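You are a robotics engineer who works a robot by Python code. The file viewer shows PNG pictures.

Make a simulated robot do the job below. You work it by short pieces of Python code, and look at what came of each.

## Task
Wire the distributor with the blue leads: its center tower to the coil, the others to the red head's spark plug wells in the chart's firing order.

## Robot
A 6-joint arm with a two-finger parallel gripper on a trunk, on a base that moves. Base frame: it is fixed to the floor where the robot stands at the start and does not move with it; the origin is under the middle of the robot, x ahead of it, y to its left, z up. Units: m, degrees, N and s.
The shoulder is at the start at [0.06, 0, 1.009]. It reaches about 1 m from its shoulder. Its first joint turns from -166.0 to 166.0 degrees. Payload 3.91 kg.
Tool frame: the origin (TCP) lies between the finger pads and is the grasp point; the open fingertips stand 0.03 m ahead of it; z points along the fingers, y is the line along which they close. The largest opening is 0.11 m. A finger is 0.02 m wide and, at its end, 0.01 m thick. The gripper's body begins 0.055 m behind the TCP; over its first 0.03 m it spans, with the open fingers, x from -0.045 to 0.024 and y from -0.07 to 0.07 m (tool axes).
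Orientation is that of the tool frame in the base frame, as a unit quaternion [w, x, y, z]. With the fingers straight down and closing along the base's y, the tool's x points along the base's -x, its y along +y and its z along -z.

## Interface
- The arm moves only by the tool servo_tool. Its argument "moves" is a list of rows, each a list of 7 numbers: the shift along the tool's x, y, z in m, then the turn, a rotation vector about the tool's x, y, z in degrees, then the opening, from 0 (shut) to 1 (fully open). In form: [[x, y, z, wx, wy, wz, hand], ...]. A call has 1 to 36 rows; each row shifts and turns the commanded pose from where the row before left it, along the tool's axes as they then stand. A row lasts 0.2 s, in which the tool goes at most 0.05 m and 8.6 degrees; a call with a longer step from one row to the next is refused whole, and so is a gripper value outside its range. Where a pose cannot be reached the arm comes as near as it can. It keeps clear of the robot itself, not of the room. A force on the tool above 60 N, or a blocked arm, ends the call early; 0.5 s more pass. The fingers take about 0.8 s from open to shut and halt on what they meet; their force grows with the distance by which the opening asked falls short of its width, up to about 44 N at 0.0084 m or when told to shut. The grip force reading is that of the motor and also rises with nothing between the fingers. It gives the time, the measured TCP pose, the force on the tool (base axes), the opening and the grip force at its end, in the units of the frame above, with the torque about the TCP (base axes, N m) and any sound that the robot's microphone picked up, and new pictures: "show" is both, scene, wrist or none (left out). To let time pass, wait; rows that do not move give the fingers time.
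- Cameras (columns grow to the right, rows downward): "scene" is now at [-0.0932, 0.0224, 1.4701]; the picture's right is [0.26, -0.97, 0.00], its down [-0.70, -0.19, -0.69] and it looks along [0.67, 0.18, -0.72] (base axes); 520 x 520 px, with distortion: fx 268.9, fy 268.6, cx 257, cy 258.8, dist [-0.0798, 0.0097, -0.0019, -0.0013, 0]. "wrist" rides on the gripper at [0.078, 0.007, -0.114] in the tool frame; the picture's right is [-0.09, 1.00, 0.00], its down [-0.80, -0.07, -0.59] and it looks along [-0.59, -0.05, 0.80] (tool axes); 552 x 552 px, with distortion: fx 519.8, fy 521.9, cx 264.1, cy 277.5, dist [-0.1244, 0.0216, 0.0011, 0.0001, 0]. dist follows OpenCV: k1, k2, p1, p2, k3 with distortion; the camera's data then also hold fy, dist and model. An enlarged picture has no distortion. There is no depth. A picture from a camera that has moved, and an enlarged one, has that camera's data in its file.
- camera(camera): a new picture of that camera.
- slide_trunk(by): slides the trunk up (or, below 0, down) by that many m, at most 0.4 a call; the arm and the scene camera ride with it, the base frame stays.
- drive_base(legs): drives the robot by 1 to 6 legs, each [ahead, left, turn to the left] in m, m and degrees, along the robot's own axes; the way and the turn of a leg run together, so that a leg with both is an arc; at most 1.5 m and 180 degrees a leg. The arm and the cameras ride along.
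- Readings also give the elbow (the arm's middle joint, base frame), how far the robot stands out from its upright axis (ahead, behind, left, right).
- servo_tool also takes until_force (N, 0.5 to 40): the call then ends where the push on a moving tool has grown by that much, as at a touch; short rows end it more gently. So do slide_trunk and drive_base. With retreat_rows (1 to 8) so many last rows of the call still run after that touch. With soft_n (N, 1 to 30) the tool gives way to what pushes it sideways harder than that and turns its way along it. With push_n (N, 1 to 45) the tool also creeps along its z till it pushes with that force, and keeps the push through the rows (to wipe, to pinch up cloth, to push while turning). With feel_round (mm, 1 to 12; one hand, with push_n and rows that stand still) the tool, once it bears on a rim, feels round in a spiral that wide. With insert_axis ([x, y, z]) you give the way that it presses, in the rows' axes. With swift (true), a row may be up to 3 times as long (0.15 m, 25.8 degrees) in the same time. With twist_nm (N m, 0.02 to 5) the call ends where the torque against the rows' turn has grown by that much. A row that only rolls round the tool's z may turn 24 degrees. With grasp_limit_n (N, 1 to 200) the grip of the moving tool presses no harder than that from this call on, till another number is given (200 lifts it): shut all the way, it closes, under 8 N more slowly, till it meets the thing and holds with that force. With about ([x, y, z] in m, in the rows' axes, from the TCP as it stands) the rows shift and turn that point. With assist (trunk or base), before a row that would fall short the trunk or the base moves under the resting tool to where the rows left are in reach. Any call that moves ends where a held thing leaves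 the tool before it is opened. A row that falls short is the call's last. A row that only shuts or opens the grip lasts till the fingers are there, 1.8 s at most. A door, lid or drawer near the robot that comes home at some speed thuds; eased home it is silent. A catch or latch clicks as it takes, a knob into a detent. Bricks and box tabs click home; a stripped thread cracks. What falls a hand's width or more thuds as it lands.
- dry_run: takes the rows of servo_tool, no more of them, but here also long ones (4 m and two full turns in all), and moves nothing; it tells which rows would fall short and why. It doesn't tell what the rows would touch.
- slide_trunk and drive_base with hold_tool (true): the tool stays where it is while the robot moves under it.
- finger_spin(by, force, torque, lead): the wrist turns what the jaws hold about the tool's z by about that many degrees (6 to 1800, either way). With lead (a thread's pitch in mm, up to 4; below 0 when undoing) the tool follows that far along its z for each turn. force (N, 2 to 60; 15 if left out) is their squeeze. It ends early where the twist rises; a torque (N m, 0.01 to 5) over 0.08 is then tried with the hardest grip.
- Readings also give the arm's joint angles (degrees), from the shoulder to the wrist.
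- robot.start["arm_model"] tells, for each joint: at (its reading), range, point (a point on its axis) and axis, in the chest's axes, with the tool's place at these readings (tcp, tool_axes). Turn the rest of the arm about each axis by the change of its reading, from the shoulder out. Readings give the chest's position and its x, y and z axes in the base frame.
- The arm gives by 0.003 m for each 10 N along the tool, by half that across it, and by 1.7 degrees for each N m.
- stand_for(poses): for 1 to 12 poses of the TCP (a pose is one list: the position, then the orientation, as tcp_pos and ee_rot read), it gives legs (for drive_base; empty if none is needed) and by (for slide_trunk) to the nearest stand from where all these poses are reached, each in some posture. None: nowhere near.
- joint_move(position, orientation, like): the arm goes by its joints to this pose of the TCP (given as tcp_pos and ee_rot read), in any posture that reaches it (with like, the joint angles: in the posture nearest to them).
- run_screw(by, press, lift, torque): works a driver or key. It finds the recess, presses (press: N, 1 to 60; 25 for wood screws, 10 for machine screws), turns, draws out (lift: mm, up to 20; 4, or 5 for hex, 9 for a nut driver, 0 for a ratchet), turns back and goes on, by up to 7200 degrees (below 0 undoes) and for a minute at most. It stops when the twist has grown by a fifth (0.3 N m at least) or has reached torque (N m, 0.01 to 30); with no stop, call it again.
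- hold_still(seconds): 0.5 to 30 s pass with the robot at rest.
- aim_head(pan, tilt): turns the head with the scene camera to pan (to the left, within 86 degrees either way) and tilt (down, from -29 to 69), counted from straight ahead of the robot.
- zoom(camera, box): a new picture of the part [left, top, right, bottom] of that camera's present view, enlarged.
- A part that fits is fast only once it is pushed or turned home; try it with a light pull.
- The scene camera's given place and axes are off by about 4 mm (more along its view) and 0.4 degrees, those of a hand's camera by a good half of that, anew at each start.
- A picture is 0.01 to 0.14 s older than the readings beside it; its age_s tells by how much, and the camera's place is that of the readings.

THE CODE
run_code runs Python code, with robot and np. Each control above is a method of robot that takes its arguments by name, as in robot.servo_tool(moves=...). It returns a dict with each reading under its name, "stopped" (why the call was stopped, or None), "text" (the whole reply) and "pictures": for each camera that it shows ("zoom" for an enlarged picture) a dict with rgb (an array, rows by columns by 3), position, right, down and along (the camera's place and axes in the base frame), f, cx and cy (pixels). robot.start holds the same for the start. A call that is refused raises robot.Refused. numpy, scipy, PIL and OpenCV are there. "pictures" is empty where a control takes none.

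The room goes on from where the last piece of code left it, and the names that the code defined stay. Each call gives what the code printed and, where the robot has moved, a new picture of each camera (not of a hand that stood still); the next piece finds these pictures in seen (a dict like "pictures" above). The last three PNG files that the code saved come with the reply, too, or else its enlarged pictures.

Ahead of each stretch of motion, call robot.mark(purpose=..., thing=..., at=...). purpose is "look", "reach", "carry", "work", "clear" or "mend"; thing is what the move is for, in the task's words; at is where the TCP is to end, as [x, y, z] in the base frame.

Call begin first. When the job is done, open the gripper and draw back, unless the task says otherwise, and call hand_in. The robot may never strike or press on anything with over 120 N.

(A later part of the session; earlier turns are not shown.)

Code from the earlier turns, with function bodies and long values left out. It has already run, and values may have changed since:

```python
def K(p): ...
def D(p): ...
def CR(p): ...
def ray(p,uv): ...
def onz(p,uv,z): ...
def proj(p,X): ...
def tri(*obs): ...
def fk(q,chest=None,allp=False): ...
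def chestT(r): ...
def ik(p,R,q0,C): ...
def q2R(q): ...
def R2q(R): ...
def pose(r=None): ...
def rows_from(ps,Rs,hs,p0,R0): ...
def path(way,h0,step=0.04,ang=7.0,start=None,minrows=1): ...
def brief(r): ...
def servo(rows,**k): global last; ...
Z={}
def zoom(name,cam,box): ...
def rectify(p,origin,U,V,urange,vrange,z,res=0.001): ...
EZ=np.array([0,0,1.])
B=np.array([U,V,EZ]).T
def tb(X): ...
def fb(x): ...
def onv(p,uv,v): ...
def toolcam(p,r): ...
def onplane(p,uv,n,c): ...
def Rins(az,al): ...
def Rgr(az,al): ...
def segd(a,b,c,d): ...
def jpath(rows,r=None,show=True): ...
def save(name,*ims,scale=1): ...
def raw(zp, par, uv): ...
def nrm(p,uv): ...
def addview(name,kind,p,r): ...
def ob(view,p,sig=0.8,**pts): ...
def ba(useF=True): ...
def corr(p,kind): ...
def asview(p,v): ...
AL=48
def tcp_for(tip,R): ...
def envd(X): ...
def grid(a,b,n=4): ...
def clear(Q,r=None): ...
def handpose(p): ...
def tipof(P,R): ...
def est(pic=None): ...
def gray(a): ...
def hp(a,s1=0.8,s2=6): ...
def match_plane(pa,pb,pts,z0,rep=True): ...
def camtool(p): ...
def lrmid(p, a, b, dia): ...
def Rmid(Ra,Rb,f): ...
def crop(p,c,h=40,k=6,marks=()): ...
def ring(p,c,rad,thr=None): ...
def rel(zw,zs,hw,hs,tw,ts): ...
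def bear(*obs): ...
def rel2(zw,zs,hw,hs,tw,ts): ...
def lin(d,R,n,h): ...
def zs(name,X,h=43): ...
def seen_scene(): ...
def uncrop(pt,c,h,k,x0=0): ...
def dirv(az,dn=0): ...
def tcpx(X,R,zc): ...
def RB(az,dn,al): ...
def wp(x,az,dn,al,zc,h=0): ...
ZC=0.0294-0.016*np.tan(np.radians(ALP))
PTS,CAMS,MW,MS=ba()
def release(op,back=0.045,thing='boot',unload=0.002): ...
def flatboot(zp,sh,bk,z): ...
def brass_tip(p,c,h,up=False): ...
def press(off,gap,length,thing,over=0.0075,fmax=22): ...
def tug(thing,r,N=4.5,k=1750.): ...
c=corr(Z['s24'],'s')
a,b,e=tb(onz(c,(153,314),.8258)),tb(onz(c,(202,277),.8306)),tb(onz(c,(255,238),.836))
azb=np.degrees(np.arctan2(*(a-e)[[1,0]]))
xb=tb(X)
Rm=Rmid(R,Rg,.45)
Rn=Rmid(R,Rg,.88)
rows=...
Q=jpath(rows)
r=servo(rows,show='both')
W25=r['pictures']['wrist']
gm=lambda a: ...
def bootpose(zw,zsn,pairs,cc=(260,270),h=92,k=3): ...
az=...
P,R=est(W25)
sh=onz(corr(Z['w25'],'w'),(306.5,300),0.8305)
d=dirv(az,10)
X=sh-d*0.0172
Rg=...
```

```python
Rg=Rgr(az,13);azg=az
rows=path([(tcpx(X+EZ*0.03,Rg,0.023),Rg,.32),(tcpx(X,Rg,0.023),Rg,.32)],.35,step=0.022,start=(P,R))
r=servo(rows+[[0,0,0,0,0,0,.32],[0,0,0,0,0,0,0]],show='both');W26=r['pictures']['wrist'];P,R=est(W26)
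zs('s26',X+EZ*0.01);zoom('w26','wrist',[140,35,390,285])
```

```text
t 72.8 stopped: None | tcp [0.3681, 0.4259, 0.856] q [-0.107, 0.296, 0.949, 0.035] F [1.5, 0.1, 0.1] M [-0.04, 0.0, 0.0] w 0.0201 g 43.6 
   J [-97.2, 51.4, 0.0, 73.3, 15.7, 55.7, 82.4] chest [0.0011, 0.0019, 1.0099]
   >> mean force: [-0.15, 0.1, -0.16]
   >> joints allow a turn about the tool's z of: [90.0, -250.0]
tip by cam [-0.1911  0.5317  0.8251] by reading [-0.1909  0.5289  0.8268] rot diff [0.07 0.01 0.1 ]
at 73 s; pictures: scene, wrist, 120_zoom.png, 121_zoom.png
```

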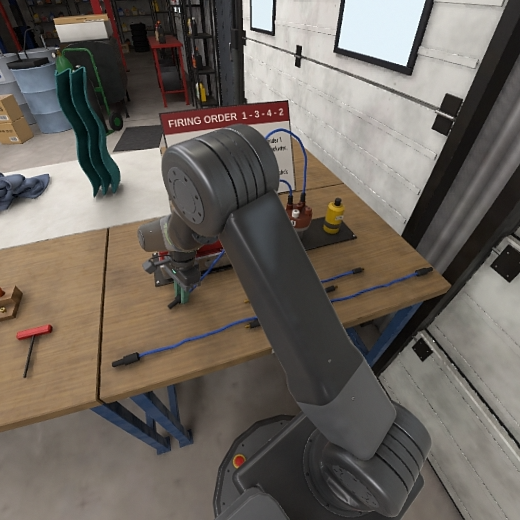

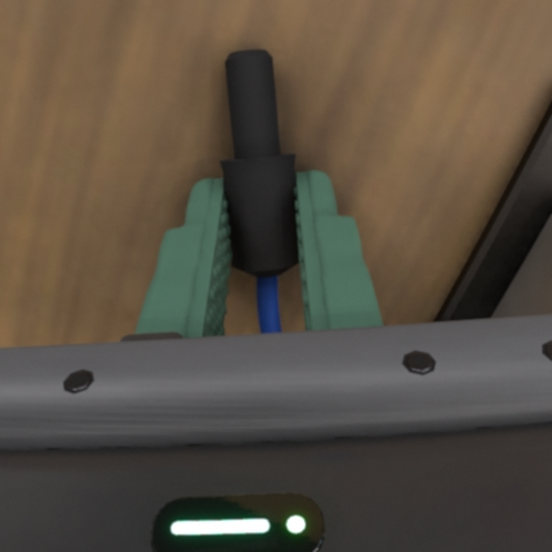

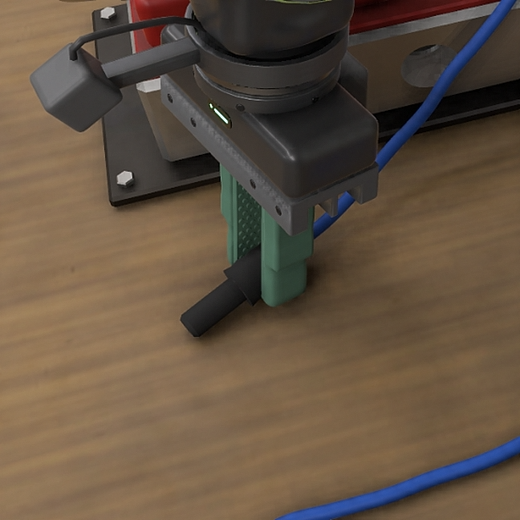

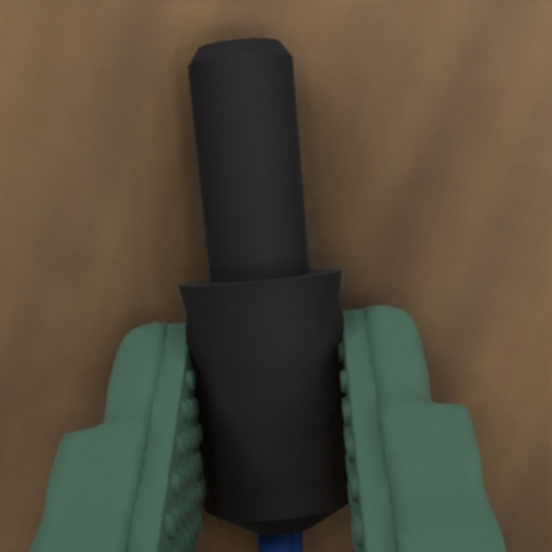

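```python
ALP=22.0;w3=tb(PTS['w3']);xb=tb(X)
P=(P+pose()[0])/2
way=[wp((xb[0]+.002,xb[1]+0.002,0.90),azg+5,14,ALP,ZC),wp((-0.16,0.61,1.02),-120,38,ALP,ZC),wp((-0.085,0.685,1.04),-116,68,ALP,ZC),wp((w3[0]-0.012,w3[1]+0.003,1.02),-119,87,ALP,ZC),wp((w3[0],w3[1],0.991),-120,90,ALP,ZC)]
rows=path(way,0,step=0.03,ang=6.5,start=(P,R));Q=jpath(rows);clear(Q)
jpath(path(way+[wp((w3[0],w3[1],0.945),-120,90,ALP,ZC)],0,start=(P,R)))
robot.mark(purpose='carry',thing='plug boot of the lead for cylinder 3, to well 3',at=[float(x) for x in wp((w3[0],w3[1],0.95),-120,90,ALP,ZC)[0]])
r=servo(rows,show='both');W27=r['pictures']['wrist'];est(W27)
zoom('w27','wrist',[160,0,350,190])
```

```text
rows 17 Jmin [-102.   40.   64. -112.   40.   67.    0.] Jmax [-85.99  48.54  96.16  12.54  69.45 140.75   0.  ] end [ -86.   45.   96. -112.   46.  141.    0.] max step [ 4.  3.  6. 17.  5. 16.  0.]
clearance [('body', 'cover', 0.01), ('body', 'head', 0.041), ('cam', 'cover', 0.059), ('cam', 'head', 0.068), ('flange', 'cover', 0.075)]
rows 17 Jmin [-102.   40.   64. -117.   40.   67.    0.] Jmax [-85.37  49.59  96.6   11.7   69.63 147.64   0.  ] end [ -85.   50.   97. -117.   47.  148.    0.] max step [ 4.  4.  6. 18.  6. 16.  0.]
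t 77.3 stopped: None | tcp [0.5704, 0.3389, 0.9999] q [0.555, 0.0, 0.832, 0.002] F [-0.3, 0.0, -0.7] M [0.02, -0.02, 0.02] w 0.0201 g 44.1 
   J [-85.9, 44.5, 0.0, 96.2, -111.6, 44.9, 140.7] chest [0.0012, 0.0015, 1.0099]
   >> joints allow a turn about the tool's z of: [30.0, -310.0]
tip by cam [0.0054 0.6876 0.9877] by reading [0.0055 0.6875 0.9884] rot diff [-0.03  0.01  0.06]
at 77 s; pictures: scene, wrist, 124_zoom.png
```

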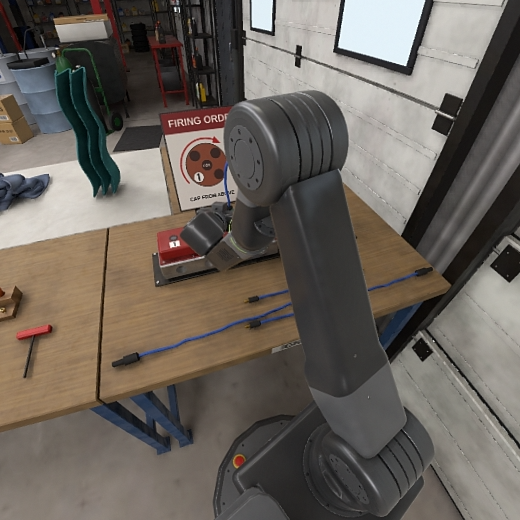

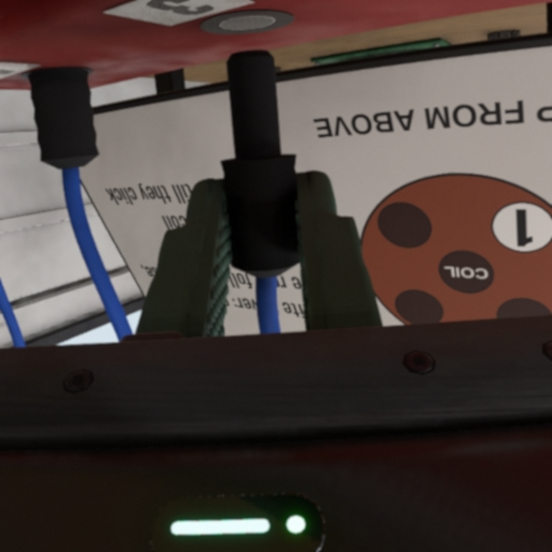

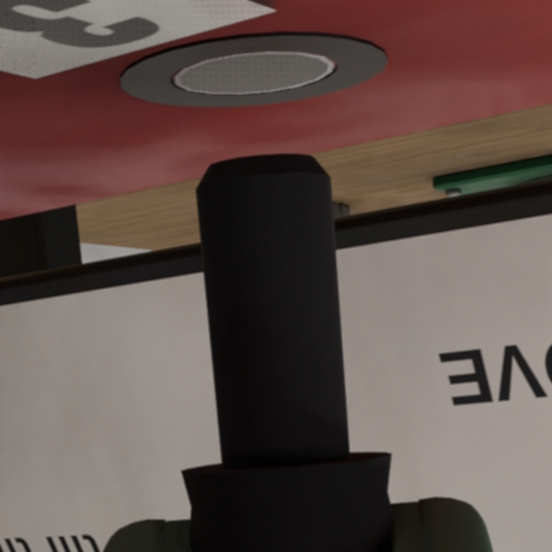

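```python
def welloff(zp,ringp,stemp,shp):
    cw=corr(zp,'w');H=lrmid(cw,*ringp,0.02685);T=lrmid(cw,*stemp,0.01385);S_=lrmid(cw,*shp,0.0227)
    print('ring',tb(H),'stem',tb(T),'shoulder',tb(S_),'ring-stem',tb(H-T));return tb(H-T)
welloff(Z['w17'],((121,58),(389,38)),((199,192),(333,180)),((182,470),(392,455)))
welloff(Z['w27'],((120,80),(388,60)),((197,191),(331,179)),((181,470),(391,453)))
r=press((0,0),0.0082,0.0305,'the plug boot into well 3',over=0.008)
if 'snap' in r['text']: r=tug('the boot in well 3',r,N=4.5,k=2100.)
zoom('w28','wrist',[150,70,380,300])
```

```text
ring [0.0891 0.6801 0.9338] stem [0.0897 0.681  0.9466] shoulder [0.0901 0.6817 0.9744] ring-stem [-0.0006 -0.0009 -0.0128]
ring [0.0011 0.68   0.9349] stem [0.0018 0.6813 0.9454] shoulder [0.0022 0.6817 0.9733] ring-stem [-0.0008 -0.0013 -0.0105]
t 82.4 stopped: stopped in row 22: the force on the tool changed by as much as was asked; the commanded pose now lies on the row's line, as far along as the tool got | tcp [0.5694, 0.3385, 0.96] q [0.565, 0.002, 0.825, -0.004] F [-4.8, -1.4, 2.8] M [-0.04, -0.07, -0.06] w 0.0201 g 44.2 
   J [-85.8, 49.1, 0.0, 96.7, -116.6, 48.3, 147.2] chest [0.0006, 0.0013, 1.0097]
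   >> joints allow a turn about the tool's z of: [20.0, -320.0]
   >> heard: snap
   >> stopped in row 22: the force on the tool changed by as much as was asked; the commanded pose now lies on the row's line, as far along as the tool got
tip by cam [0.0065 0.6881 0.949 ] by reading [0.0058 0.6865 0.9492] rot diff [ 0.1  -0.03  0.03]
t 83.4 stopped: None | tcp [0.5696, 0.3385, 0.9602] q [0.562, 0.002, 0.827, -0.004] F [-3.3, -0.5, -4.6] M [0.02, 0.04, -0.03] w 0.0201 g 43.6 
   J [-85.8, 48.8, 0.0, 96.8, -116.4, 47.9, 147.0] chest [0.0012, 0.0017, 1.0099]
   >> mean force: [-3.62, -0.48, -4.57]
   >> joints allow a turn about the tool's z of: [20.0, -320.0]
tip by cam [0.0057 0.6871 0.9502] by reading [0.0058 0.6866 0.9492] rot diff [0.29 0.1  0.04]
at 83 s; pictures: scene, wrist, 128_zoom.png
```

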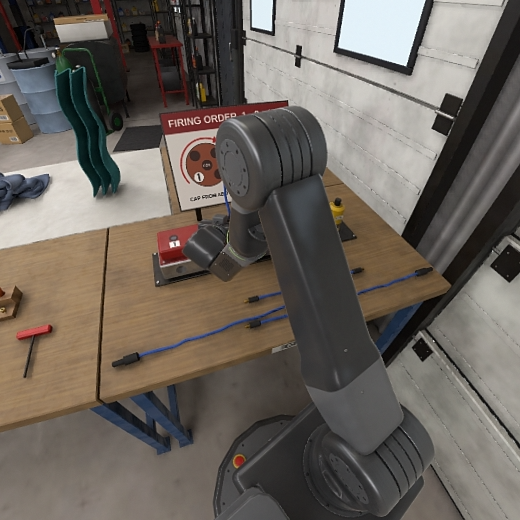

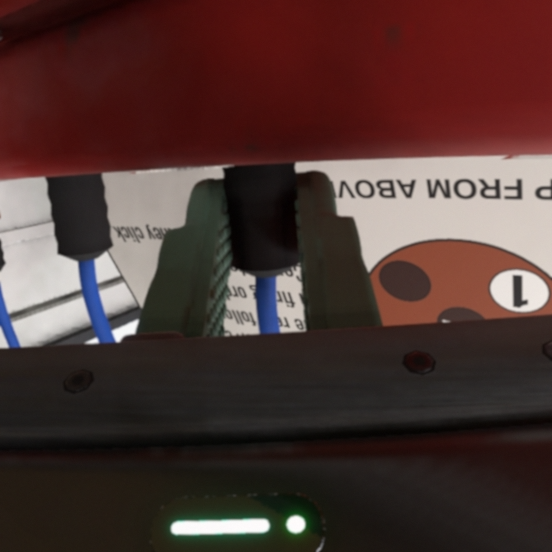

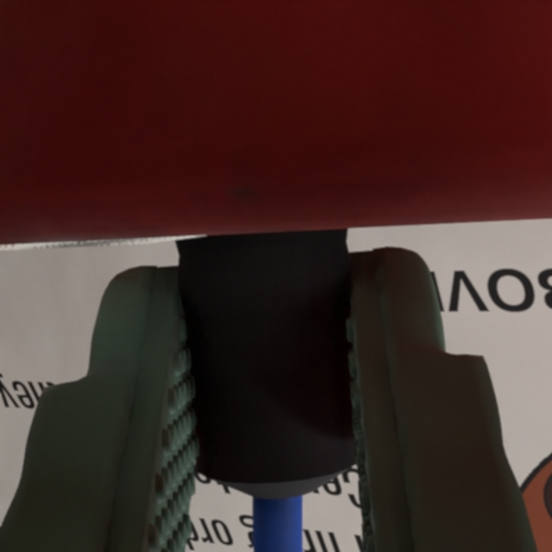

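```python
r=release(0.28,thing='boot in well 3');P,R=est(r['pictures']['wrist']);S29=r['pictures']['scene'];W29=r['pictures']['wrist']
Rg=Rgr(180,AL);hov=tcp_for(fb((0.009,0.465,0.886)),Rg)
Rm=Rmid(R,Rg,.5)
rows=path([(tcp_for(fb((-0.02,0.53,0.985)),Rm),Rm,.28),(hov,Rg,.28)],.28,step=0.04,ang=8,start=(P,R));Q=jpath(rows);clear(Q);print(Q.round())
```

```text
t 84.9 stopped: None | tcp [0.5277, 0.3391, 0.9775] q [0.562, -0.001, 0.827, -0.002] F [1.0, -0.5, -0.5] M [0.0, -0.01, 0.02] w 0.031 g 0.1 
   J [-89.7, 45.1, 0.0, 101.5, -113.0, 50.3, 146.8] chest [0.0011, 0.0015, 1.0099]
   >> joints allow a turn about the tool's z of: [20.0, -320.0]
tip by cam [-0.0166  0.6517  0.9653] by reading [-0.0158  0.6507  0.9665] rot diff [-0.2  -0.13 -0.02]
rows 16 Jmin [ -94.   25.   88. -103.   36.   51.    0.] Jmax [-59.2   43.   103.15  50.65  70.42 142.76   0.  ] end [-59.  43.  88.  51.  70.  51.   0.] max step [ 4.  5.  2. 15.  4.  9.  0.]
clearance [('body', 'cover', 0.075), ('body', 'head', 0.085), ('body', 'table', 0.098), ('cam', 'cover', 0.108), ('cam', 'head', 0.112)]
[[ -91.   41.  103. -103.   45.  143.    0.]
 [ -92.   37.  103.  -92.   41.  137.    0.]
 [ -93.   34.  103.  -79.   38.  130.    0.]
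 [ -94.   31.  102.  -65.   36.  122.    0.]
 [ -94.   29.  101.  -50.   36.  112.    0.]
 [ -93.   27.   99.  -36.   37.  103.    0.]
 [ -92.   26.   97.  -22.   39.   94.    0.]
 [ -89.   25.   95.  -10.   42.   86.    0.]
 [ -86.   25.   93.    1.   46.   80.    0.]
 [ -82.   25.   91.   10.   49.   74.    0.]
 [ -78.   27.   90.   19.   52.   69.    0.]
 [ -74.   28.   90.   27.   56.   65.    0.]
 [ -70.   31.   90.   34.   59.   61.    0.]
 [ -67.   34.   89.   40.   63.   57.    0.]
 [ -63.   38.   89.   46.   67.   54.    0.]
 [ -59.   43.   88.   51.   70.   51.    0.]]
at 85 s; pictures: scene, wrist
```

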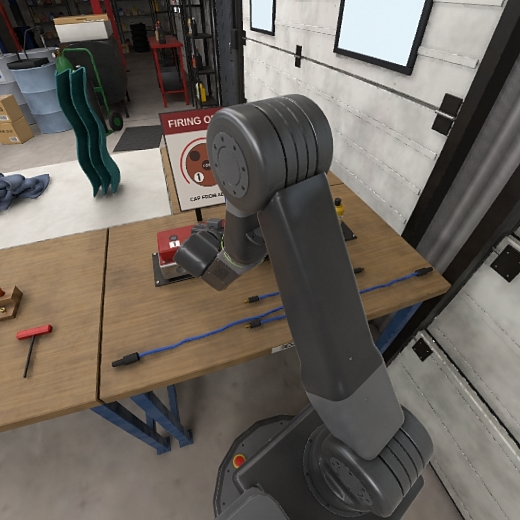

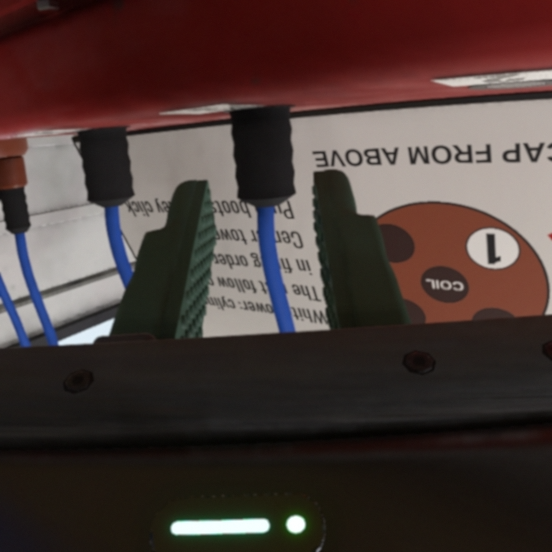

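```python
robot.mark(purpose='reach',thing='left pin boot of the coil lead',at=[float(x) for x in tcp_for(fb((0.006,0.465,0.828)),Rg)])
r=servo(rows,show='both');W30=r['pictures']['wrist'];S30=r['pictures']['scene'];est(W30)
zoom('w30','wrist',[172,150,352,330]);zoom('s30','scene',[170,100,350,280])
```

```text
t 88.5 stopped: None | tcp [0.4194, 0.2035, 0.9047] q [-0.35, 0.454, 0.792, 0.208] F [-0.4, 0.1, 0.2] M [0.01, -0.01, 0.0] w 0.031 g 0.1 
   J [-59.3, 42.9, 0.0, 88.9, 51.2, 69.8, 50.3] chest [0.0011, 0.0006, 1.0085]
   >> joints allow a turn about the tool's z of: [120.0, -220.0]
tip by cam [0.0099 0.4647 0.885 ] by reading [0.0111 0.4652 0.8847] rot diff [ 0.1  -0.02  0.03]
at 88 s; pictures: scene, wrist, 133_zoom.png, 134_zoom.png
```

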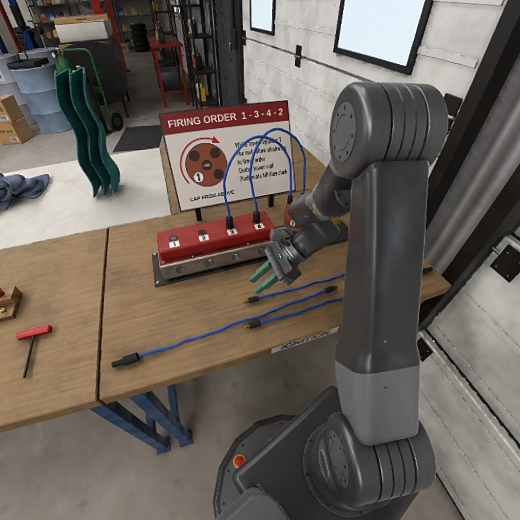

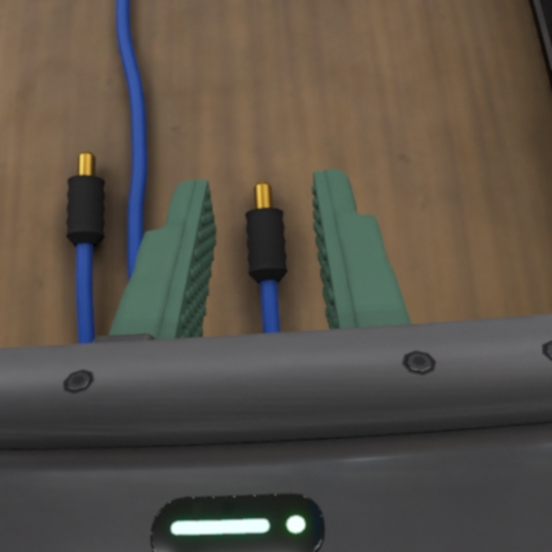

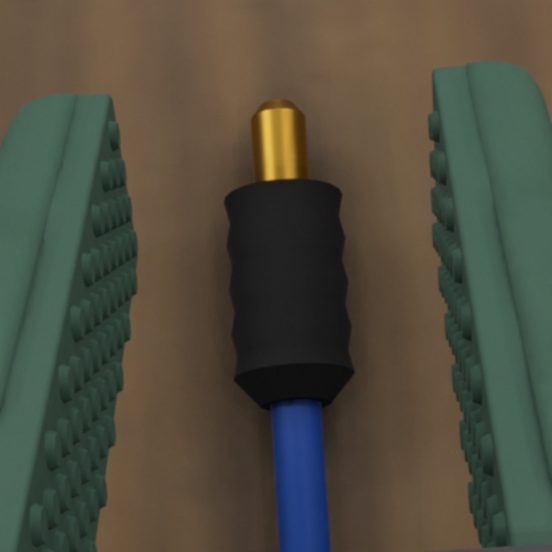

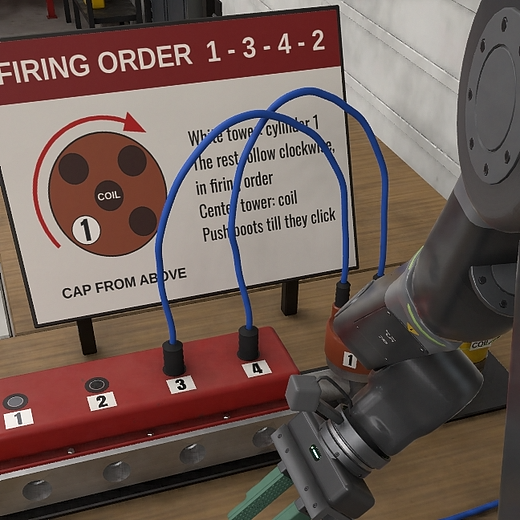

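```python
S_,az=flatboot(Z['w30'],((224,201),(341,195)),((234,378),(355,371)),0.8268)
P,R=est(W30);Rg=Rgr(az,AL);g=S_-dirv(az)*0.0105;g[2]=0.8276
rows=path([(tcp_for(g+EZ*0.02,Rg),Rg,.27),(tcp_for(g,Rg),Rg,.27)],.28,step=0.02,start=(P,R));Q=jpath(rows);clear(Q)
r=servo(rows+[[0,0,0,0,0,0,.27],[0,0,0,0,0,0,0]],show='both');W31=r['pictures']['wrist'];P,R=est(W31)
zoom('w31','wrist',[172,120,352,300])
c=corr(Z['s30'],'s')
def arch(c,px,v0,v1):
    px=np.array(px,float);s=np.r_[0,np.cumsum(np.linalg.norm(np.diff(px,axis=0),axis=1))];t=np.linspace(0,s[-1],40)
    q=np.c_[np.interp(t,s,px[:,0]),np.interp(t,s,px[:,1])];A=np.array([onv(c,uv,v0+(v1-v0)*f/s[-1]) for uv,f in zip(q,t)])
    print('length',np.linalg.norm(np.diff(A,axis=0),axis=1).sum(),'top',A[A[:,2].argmax()]);return A@B.T
CAB={'a3':arch(c,[(173,342),(163,290),(160,230),(175,175),(215,128),(255,113),(295,122),(328,160),(343,200),(345,282)],0.6816,0.7053),
     'a4':arch(c,[(249,328),(240,280),(232,230),(238,180),(268,115),(305,91),(345,105),(372,140),(385,185),(381,272)],0.6822,0.7057)}
print(tb(CAB['a3'])[::4]);print(tb(CAB['a4'])[::4])
_envd=envd
def envd(X):
    out=_envd(X);X=np.atleast_2d(X)
    for k,A in CAB.items(): out[k]=np.linalg.norm(X[:,None]-A[None],axis=2).min(1)-0.004
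    return out
GB=np.vstack([grid((-0.024,-0.072,-0.08),(0.024,0.072,-0.055),8),grid((-0.024,-0.065,-0.11),(0.024,0.065,-0.08),8),grid((-0.05,-0.025,-0.125),(-0.02,0.025,-0.08),4)])
tc=PTS['tc']
for a_ in (-125,-135,-140):
    Ri=Rins(a_,AL);h=dirv(a_)
    way=[(tcp_for(fb((0.02,0.468,0.89)),Rmid(R,Ri,.1)),Rmid(R,Ri,.1),0),(tcp_for(fb((0.14,0.55,1.01)),Rmid(R,Ri,.7)),Rmid(R,Ri,.7),0),(tcp_for(tc+h*0.02+EZ*0.055,Ri),Ri,0),(tcp_for(tc+EZ*0.044,Ri),Ri,0)]
    rows=path(way+[(tcp_for(tc+EZ*0.01,Ri),Ri,0)],0,step=0.028,start=(P,R));Q=jpath(rows);clear(Q)
```

```text
shoulder [-0.0065  0.4628  0.8268] dia 0.0167 0.0169 len 0.0258 az -179.5
tip by cam [0.0099 0.4647 0.885 ] by reading [0.0111 0.4652 0.8847] rot diff [ 0.1  -0.02  0.03]
rows 3 Jmin [-60.  45.  89.  52.  66.  45.   0.] Jmax [-59.8   49.97  89.09  52.99  68.34  48.84   0.  ] end [-60.  50.  89.  53.  66.  45.   0.] max step [0. 2. 0. 1. 1. 2. 0.]
clearance [('body', 'table', 0.038), ('flange', 'table', 0.077), ('body', 'head', 0.084), ('body', 'cover', 0.097), ('fore', 'cover', 0.099)]
t 90.4 stopped: None | tcp [0.4131, 0.2078, 0.8493] q [-0.354, 0.453, 0.793, 0.202] F [0.3, -0.7, -0.3] M [-0.01, 0.0, 0.01] w 0.0143 g 44.0 
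   J [-59.8, 49.9, 0.0, 88.8, 53.1, 65.9, 45.2] chest [0.0012, 0.0006, 1.0084]
   >> mean force: [-0.02, -0.15, -0.1]
   >> joints allow a turn about the tool's z of: [120.0, -210.0]
tip by cam [0.0041 0.4642 0.8266] by reading [0.0043 0.4614 0.8293] rot diff [ 0.08 -0.03 -0.18]
length 0.5385921532418879 top [0.1021 0.695  1.1972]
length 0.5395749389415966 top [0.1452 0.6949 1.2104]
[[ 0.0028  0.6816  0.9701]
 [-0.0022  0.684   1.0328]
 [-0.      0.6865  1.0886]
 [ 0.0136  0.6889  1.1362]
 [ 0.0408  0.6913  1.1718]
 [ 0.0789  0.6938  1.1936]
 [ 0.1268  0.6962  1.1888]
 [ 0.1681  0.6986  1.1534]
 [ 0.1975  0.701   1.1016]
 [ 0.2085  0.7035  1.0406]]
[[0.0907 0.6822 0.9687]
 [0.081  0.6846 1.0325]
 [0.0739 0.687  1.0894]
 [0.0813 0.6894 1.139 ]
 [0.1028 0.6918 1.1787]
 [0.1349 0.6943 1.2058]
 [0.1819 0.6967 1.1977]
 [0.2226 0.6991 1.1583]
 [0.248  0.7015 1.1043]
 [0.2552 0.7039 1.0441]]
rows 18 Jmin [-71.  26.  83. -53.  24.  48.   0.] Jmax [-60.75  45.07  89.25  49.21  66.18  72.52   0.  ] end [-65.  41.  85. -53.  24.  73.   0.] max step [ 2.  4.  2. 10.  4.  7.  0.]
clearance [('body', 'a3', 0.032), ('body', 'a4', 0.048), ('flange', 'a3', 0.059), ('body', 'dist', 0.066), ('flange', 'a4', 0.071)]
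rows 18 Jmin [-73.  26.  80. -55.  33.  48.   0.] Jmax [-60.78  45.12  89.28  49.23  66.02  82.87   0.  ] end [-67.  43.  82. -55.  33.  83.   0.] max step [2. 4. 2. 8. 3. 6. 0.]
clearance [('body', 'a3', 0.026), ('body', 'a4', 0.044), ('flange', 'a3', 0.048), ('flange', 'a4', 0.066), ('body', 'dist', 0.066)]
rows 18 Jmin [-73.  27.  78. -54.  38.  49.   0.] Jmax [-60.79  45.14  89.3   49.23  65.95  86.64   0.  ] end [-68.  44.  81. -54.  38.  87.   0.] max step [2. 4. 2. 8. 3. 5. 0.]
clearance [('body', 'a3', 0.022), ('body', 'a4', 0.037), ('flange', 'a3', 0.043), ('flange', 'a4', 0.056), ('wrist', 'a4', 0.06)]
at 90 s; pictures: scene, wrist, 137_zoom.png
```

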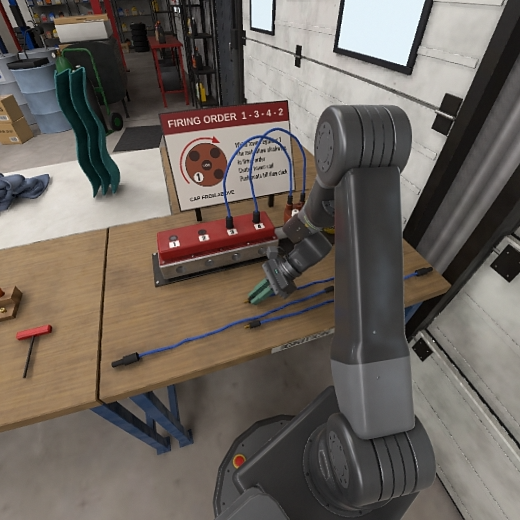

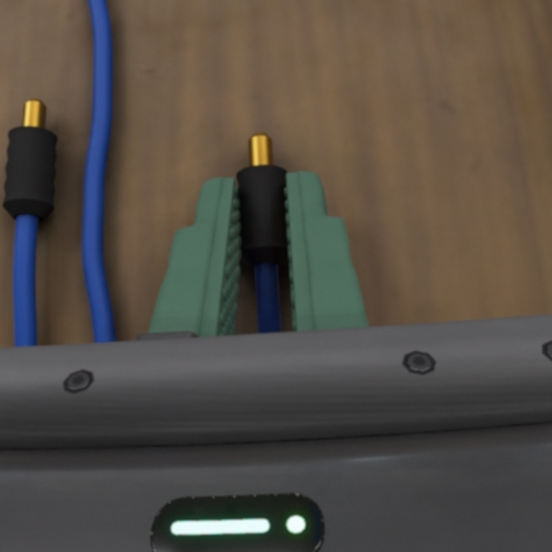

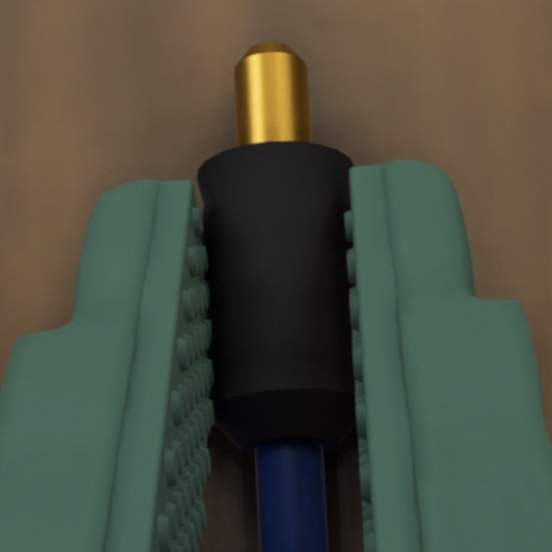

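```python
P=(P+pose()[0])/2
Ri=Rins(-135,AL);h=dirv(-135)
way=[(tcp_for(fb((0.02,0.468,0.89)),Rmid(R,Ri,.1)),Rmid(R,Ri,.1),0),(tcp_for(fb((0.14,0.55,1.01)),Rmid(R,Ri,.7)),Rmid(R,Ri,.7),0),(tcp_for(tc+h*0.02+EZ*0.055,Ri),Ri,0),(tcp_for(tc+EZ*0.044,Ri),Ri,0)]
rows=path(way,0,step=0.026,start=(P,R));Q=jpath(rows);clear(Q)
robot.mark(purpose='carry',thing='pin boot of the coil lead, to the center tower',at=[float(x) for x in tcp_for(tc+EZ*0.011,Ri)])
r=servo(rows,show='both');W32=r['pictures']['wrist'];S32=r['pictures']['scene'];est(W32)
zoom('w32','wrist',[152,0,372,220]);zoom('s32','scene',[230,130,410,310])
```

```text
rows 18 Jmin [-73.  27.  80. -49.  36.  48.   0.] Jmax [-60.72  45.65  89.19  49.6   65.91  77.43   0.  ] end [-68.  40.  80. -49.  36.  77.   0.] max step [2. 4. 2. 8. 3. 3. 0.]
clearance [('body', 'a3', 0.024), ('body', 'a4', 0.043), ('flange', 'a3', 0.047), ('flange', 'a4', 0.063), ('wrist', 'a4', 0.07)]
t 94.5 stopped: None | tcp [0.691, 0.1426, 1.0331] q [0.355, 0.121, 0.926, -0.047] F [0.2, 0.1, -0.8] M [0.04, 0.03, 0.0] w 0.0143 g 44.4 
   J [-67.6, 40.6, 0.0, 79.6, -48.7, 36.5, 76.3] chest [0.0012, 0.0008, 1.0085]
   >> joints allow a turn about the tool's z of: [90.0, -250.0]
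tip by cam [0.2368 0.6837 1.0096] by reading [0.2362 0.6839 1.0108] rot diff [ 0.12 -0.06  0.03]
at 95 s; pictures: scene, wrist, 140_zoom.png, 141_zoom.png
```

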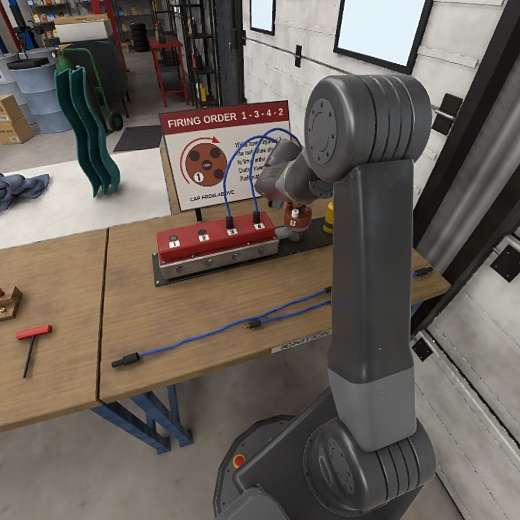

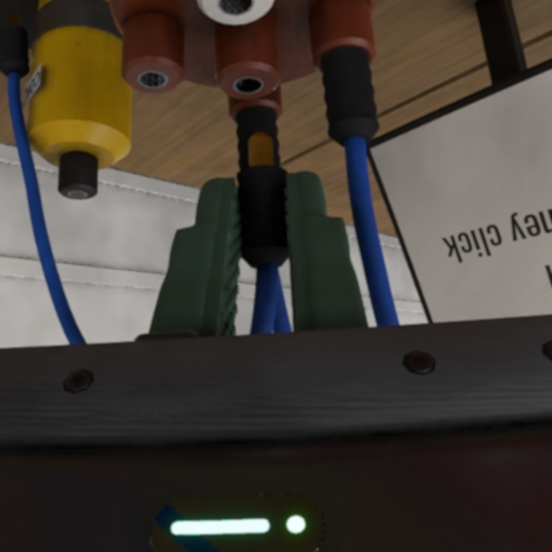

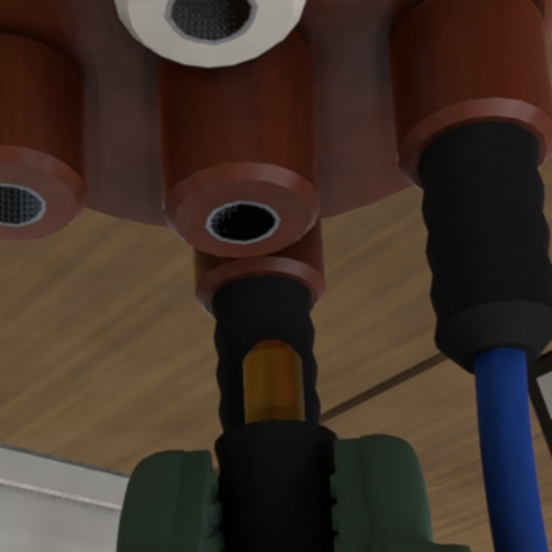

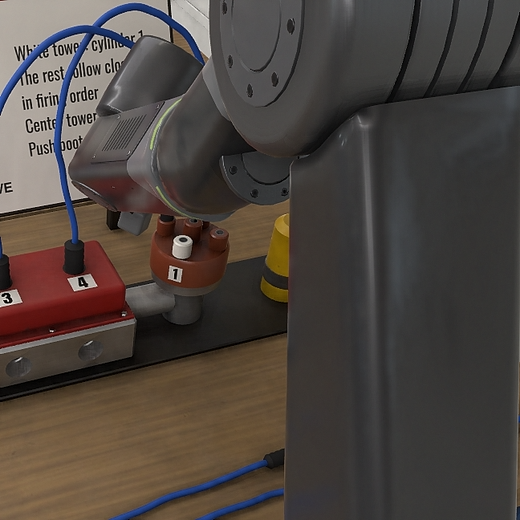

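```python
def ringfit(p,c,rad):
    """3D centre of a level ring from its outline, per unit radius"""
    c,e=ring(p,c,rad);t=np.linspace(0,2*np.pi,40,endpoint=False);a=np.radians(e[2]);Rm=np.array([[np.cos(a),-np.sin(a)],[np.sin(a),np.cos(a)]])
    pts=np.array(e[0])+np.c_[e[1][0]/2*np.cos(t),e[1][1]/2*np.sin(t)]@Rm.T
    cw=corr(p,'w');z=cw['position'][2]-0.1;X=np.array([onz(cw,q,z) for q in pts]);m=X.mean(0)
    v=m-cw['position'];lat=np.cross(v,EZ);lat/=np.linalg.norm(lat);rl=np.sqrt(2*np.mean(((X-m)@lat)**2))
    return c,e,cw['position'],v/rl
for n,c,zk in(('w9',(263,186),0.9604),('w23',(275,196),0.9605),('w32',(243,222),0.9665)):
    c,e,o,v=ringfit(Z[n],c,(35,20));rr=(zk-o[2])/v[2];print(n,c,e[1],'radius by height',round(rr,5),tb(o+v*rr),'by size',tb(o+v*0.00487))
def pintip(zp,uv):
    cw=corr(zp,'w');P,R=handpose(zp);o,d=ray(cw,uv);T=P+R@np.array([0.0161,0,0.0478]);return o+d*np.linalg.norm(T-o)
for n,uv in(('w9',(268.5,346.5)),('w23',(269.5,345.5)),('w32',(272,346.5))): print(n,'pin',tb(pintip(Z[n],uv)))
print(tb(tc))
save('a',gm(crop(Z['w32'],(262,310),135,3,[(272,346.5),c])))
```

```text
w9 [262.6924 185.8346] (41.00990295410156, 69.45413970947266) radius by height 0.00491 [0.2612 0.708  0.9604] by size [0.2615 0.7067 0.9613]
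w23 [274.2412 195.915 ] (40.331172943115234, 69.066162109375) radius by height 0.00484 [0.2147 0.7056 0.9605] by size [0.2145 0.7067 0.9598]
w32 [242.2758 222.0145] (39.658084869384766, 69.04999542236328) radius by height 0.00483 [0.2389 0.6818 0.9665] by size [0.2399 0.6827 0.9657]
w9 pin [0.2619 0.7068 0.9856]
w23 pin [0.2167 0.7058 0.9831]
w32 pin [0.2365 0.6838 0.9858]
[0.238  0.6822 0.9665]
at 95 s; pictures: a.png
```

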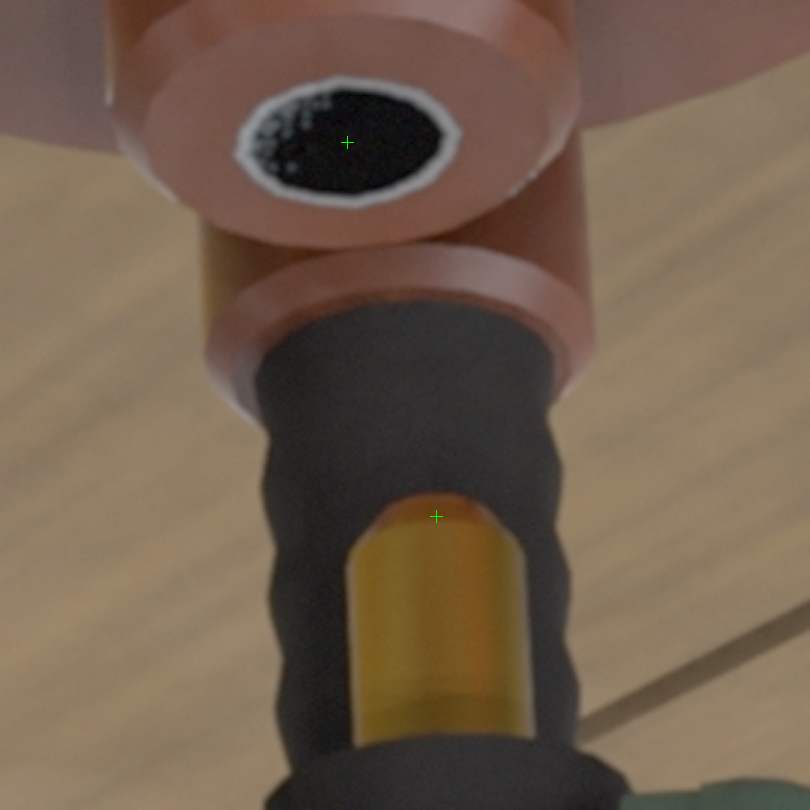

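```python
r=press((0.0026,-0.0019),0.0196,0.0145,"the coil lead's boot into the center tower")
if 'snap' in r['text']: r=tug('the boot in the center tower',r,N=4.5,k=2100.)
W33=r['pictures']['wrist']
zoom('w33','wrist',[152,60,372,280]);zoom('w33b','wrist',[0,0,180,180])
```

```text
t 98.6 stopped: None | tcp [0.6875, 0.139, 0.9984] q [0.361, 0.12, 0.924, -0.049] F [-2.4, -1.5, 18.2] M [-0.13, -0.2, -0.03] w 0.0143 g 44.0 
   J [-67.0, 43.0, 0.0, 83.0, -56.6, 32.6, 84.7] chest [0.0002, 0.0011, 1.0091]
   >> joints allow a turn about the tool's z of: [90.0, -250.0]
   >> heard: snap
tip by cam [0.2381 0.6815 0.9781] by reading [0.2378 0.6792 0.9764] rot diff [ 0.04 -0.01  0.06]
t 100.1 stopped: None | tcp [0.6881, 0.1403, 1.0003] q [0.351, 0.119, 0.928, -0.045] F [-2.1, 4.5, -3.8] M [0.2, 0.13, 0.07] w 0.0143 g 44.3 
   J [-66.9, 42.6, 0.0, 82.3, -53.1, 33.0, 81.4] chest [0.0014, 0.002, 1.0091]
   >> mean force: [-2.18, 3.88, -3.9]
   >> joints allow a turn about the tool's z of: [90.0, -250.0]
tip by cam [0.2382 0.6816 0.9773] by reading [0.2365 0.6802 0.9778] rot diff [-0.12  0.09  0.02]
at 100 s; pictures: scene, wrist, 145_zoom.png, 146_zoom.png
```

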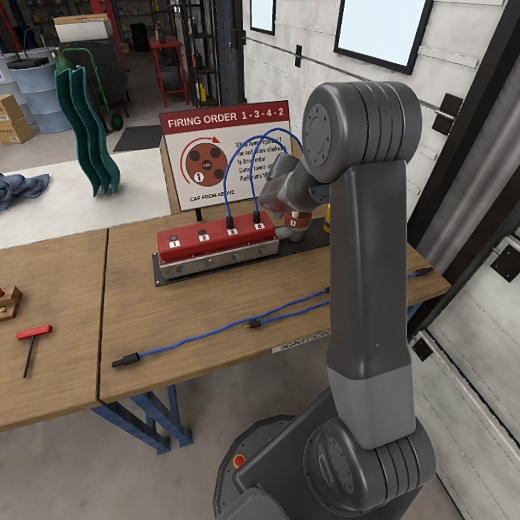

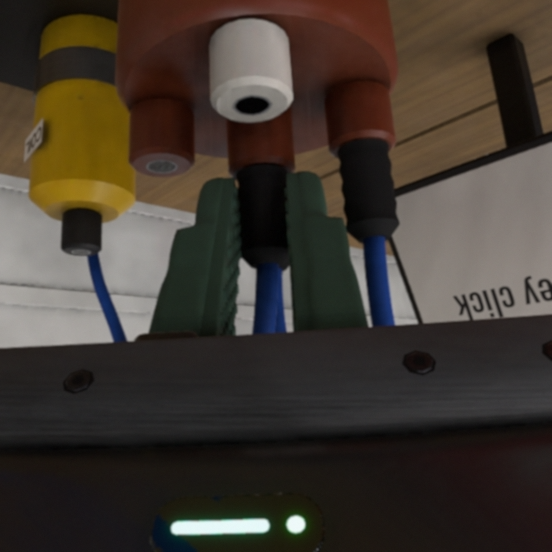

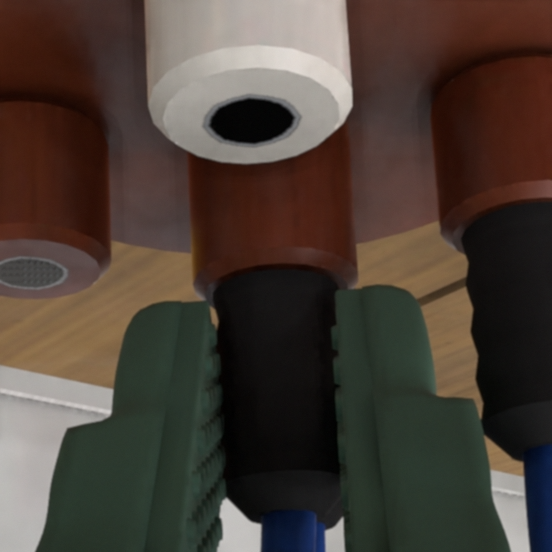

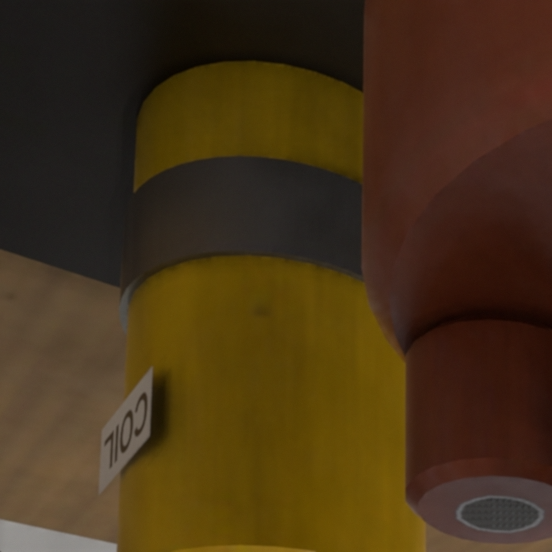

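```python
P,R=pose();robot.mark(purpose='clear',thing='boot in the center tower',at=[float(x) for x in P-R[:,2]*0.07])
un=R.T@np.array([-0.0005,0.001,-0.0018])
r=servo([[*map(float,un),0,0,0,0],[0,0,0,0,0,0,.2],[0,0,-0.012,0,0,0,.2],[0,0,-0.025,0,0,0,.2],[0,0,-0.033,0,0,0,.2]],show='both');W34=r['pictures']['wrist'];S34=r['pictures']['scene'];est(W34)
zoom('w34','wrist',[0,0,340,340])
```

```text
t 103.0 stopped: None | tcp [0.6449, 0.151, 1.0535] q [0.355, 0.119, 0.926, -0.048] F [-0.4, -0.4, 0.8] M [0.04, -0.05, 0.02] w 0.0226 g 0.1 
   J [-70.8, 35.0, 0.0, 85.7, -50.0, 38.4, 79.5] chest [0.0001, 0.0018, 1.0086]
   >> joints allow a turn about the tool's z of: [90.0, -250.0]
tip by cam [0.2061 0.6504 1.0304] by reading [0.2059 0.6482 1.0312] rot diff [ 0.08 -0.1   0.07]
at 103 s; pictures: scene, wrist, 149_zoom.png
```

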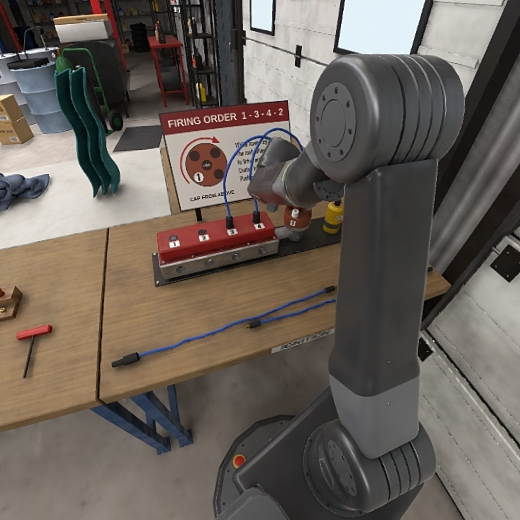

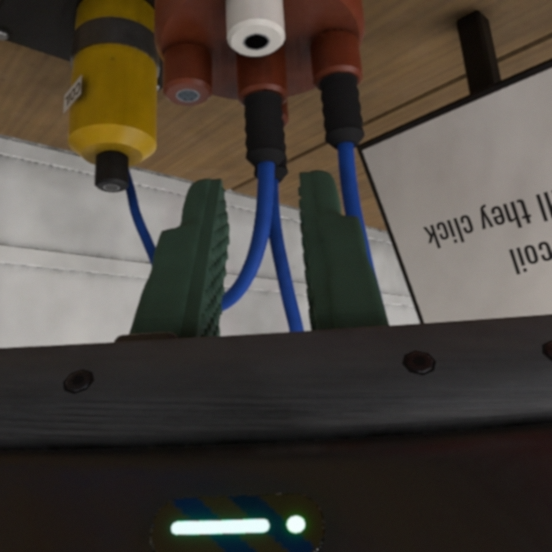

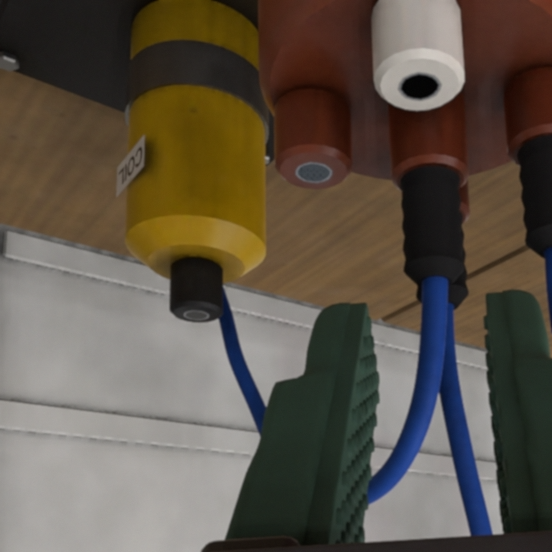

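```python
P,R=est(W34)
Ra=Rins(-80,AL);Rm=Rmid(R,Ra,.45)
rows=path([(tcp_for(fb((0.31,0.60,1.02)),Rm),Rm,.25),(tcp_for(fb((0.455,0.605,0.95)),Ra),Ra,.32)],.2,step=0.04,start=(P,R));Q=jpath(rows);clear(Q)
robot.mark(purpose='reach',thing='free boot of the coil lead',at=[float(x) for x in tcp_for(fb((0.44,0.69,0.89)),Ra)])
r=servo(rows,show='both');W35=r['pictures']['wrist'];S35=r['pictures']['scene'];est(W35)
zs('s35',fb((0.38,0.69,0.95)),55);zoom('w35','wrist',[140,0,480,340])
```

```text
tip by cam [0.2061 0.6504 1.0304] by reading [0.2059 0.6482 1.0312] rot diff [ 0.08 -0.1   0.07]
rows 8 Jmin [-66.  30.  60. -48.  19. -72.   0.] Jmax [-30.03  48.58  91.94  42.4   49.72  70.38   0.  ] end [-30.  49.  60.  42.  50. -72.   0.] max step [ 6.  7.  9. 26.  8. 33.  0.]
clearance [('body', 'a3', 0.062), ('body', 'a4', 0.081), ('flange', 'a3', 0.103), ('flange', 'a4', 0.109), ('body', 'dist', 0.127)]
t 106.5 stopped: None | tcp [0.7325, -0.1041, 0.9718] q [0.339, -0.318, 0.877, 0.121] F [-0.5, 0.0, 0.4] M [0.02, 0.0, 0.01] w 0.0355 g 0.0 
   J [-30.1, 48.2, 0.0, 61.0, 42.7, 49.3, -72.7] chest [0.0013, 0.0003, 1.0081]
   >> joints allow a turn about the tool's z of: [240.0, -100.0]
tip by cam [0.4533 0.6015 0.9496] by reading [0.4531 0.6022 0.9496] rot diff [ 0.07 -0.16  0.04]
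at 107 s; pictures: scene, wrist, 152_zoom.png, 153_zoom.png
```

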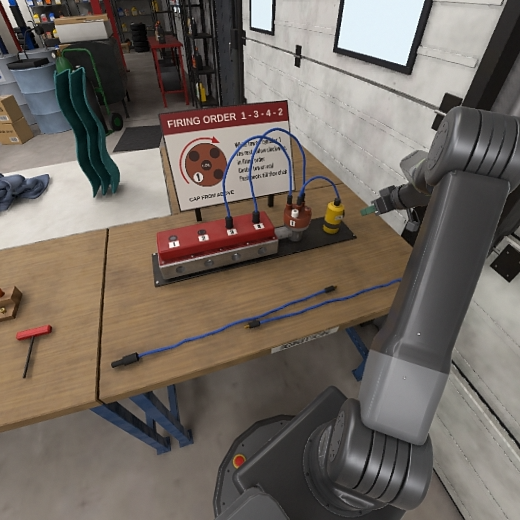

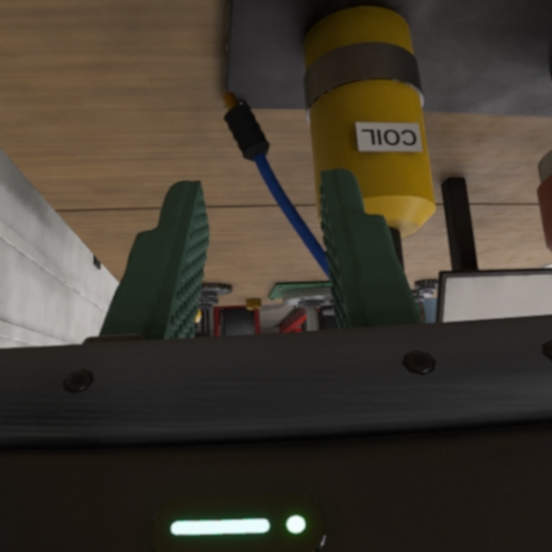

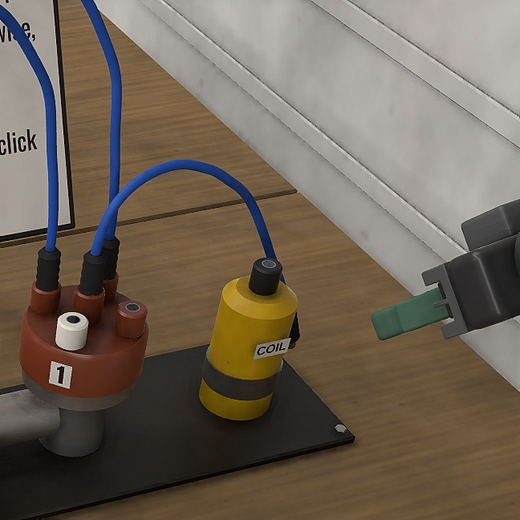

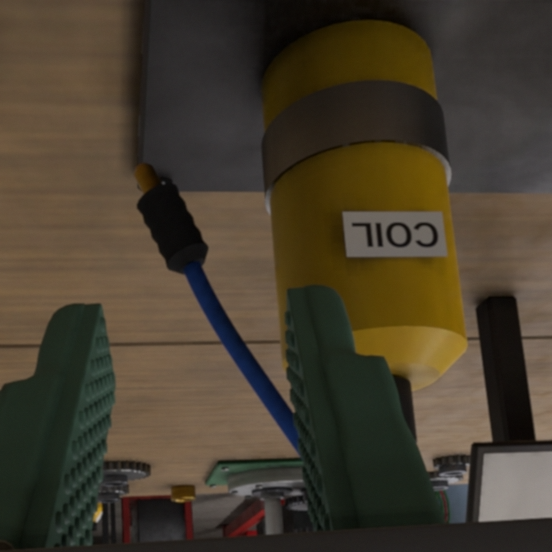

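```python
zoom('w35b','wrist',[200,80,300,180]);zs('s35b',fb((0.44,0.73,0.87)),22)
save('a',gm(Z['w35b']['rgb']),gm(Z['s35b']['rgb']))
cw=corr(Z['w35b'],'w')
```

```text
at 107 s; pictures: a.png
```

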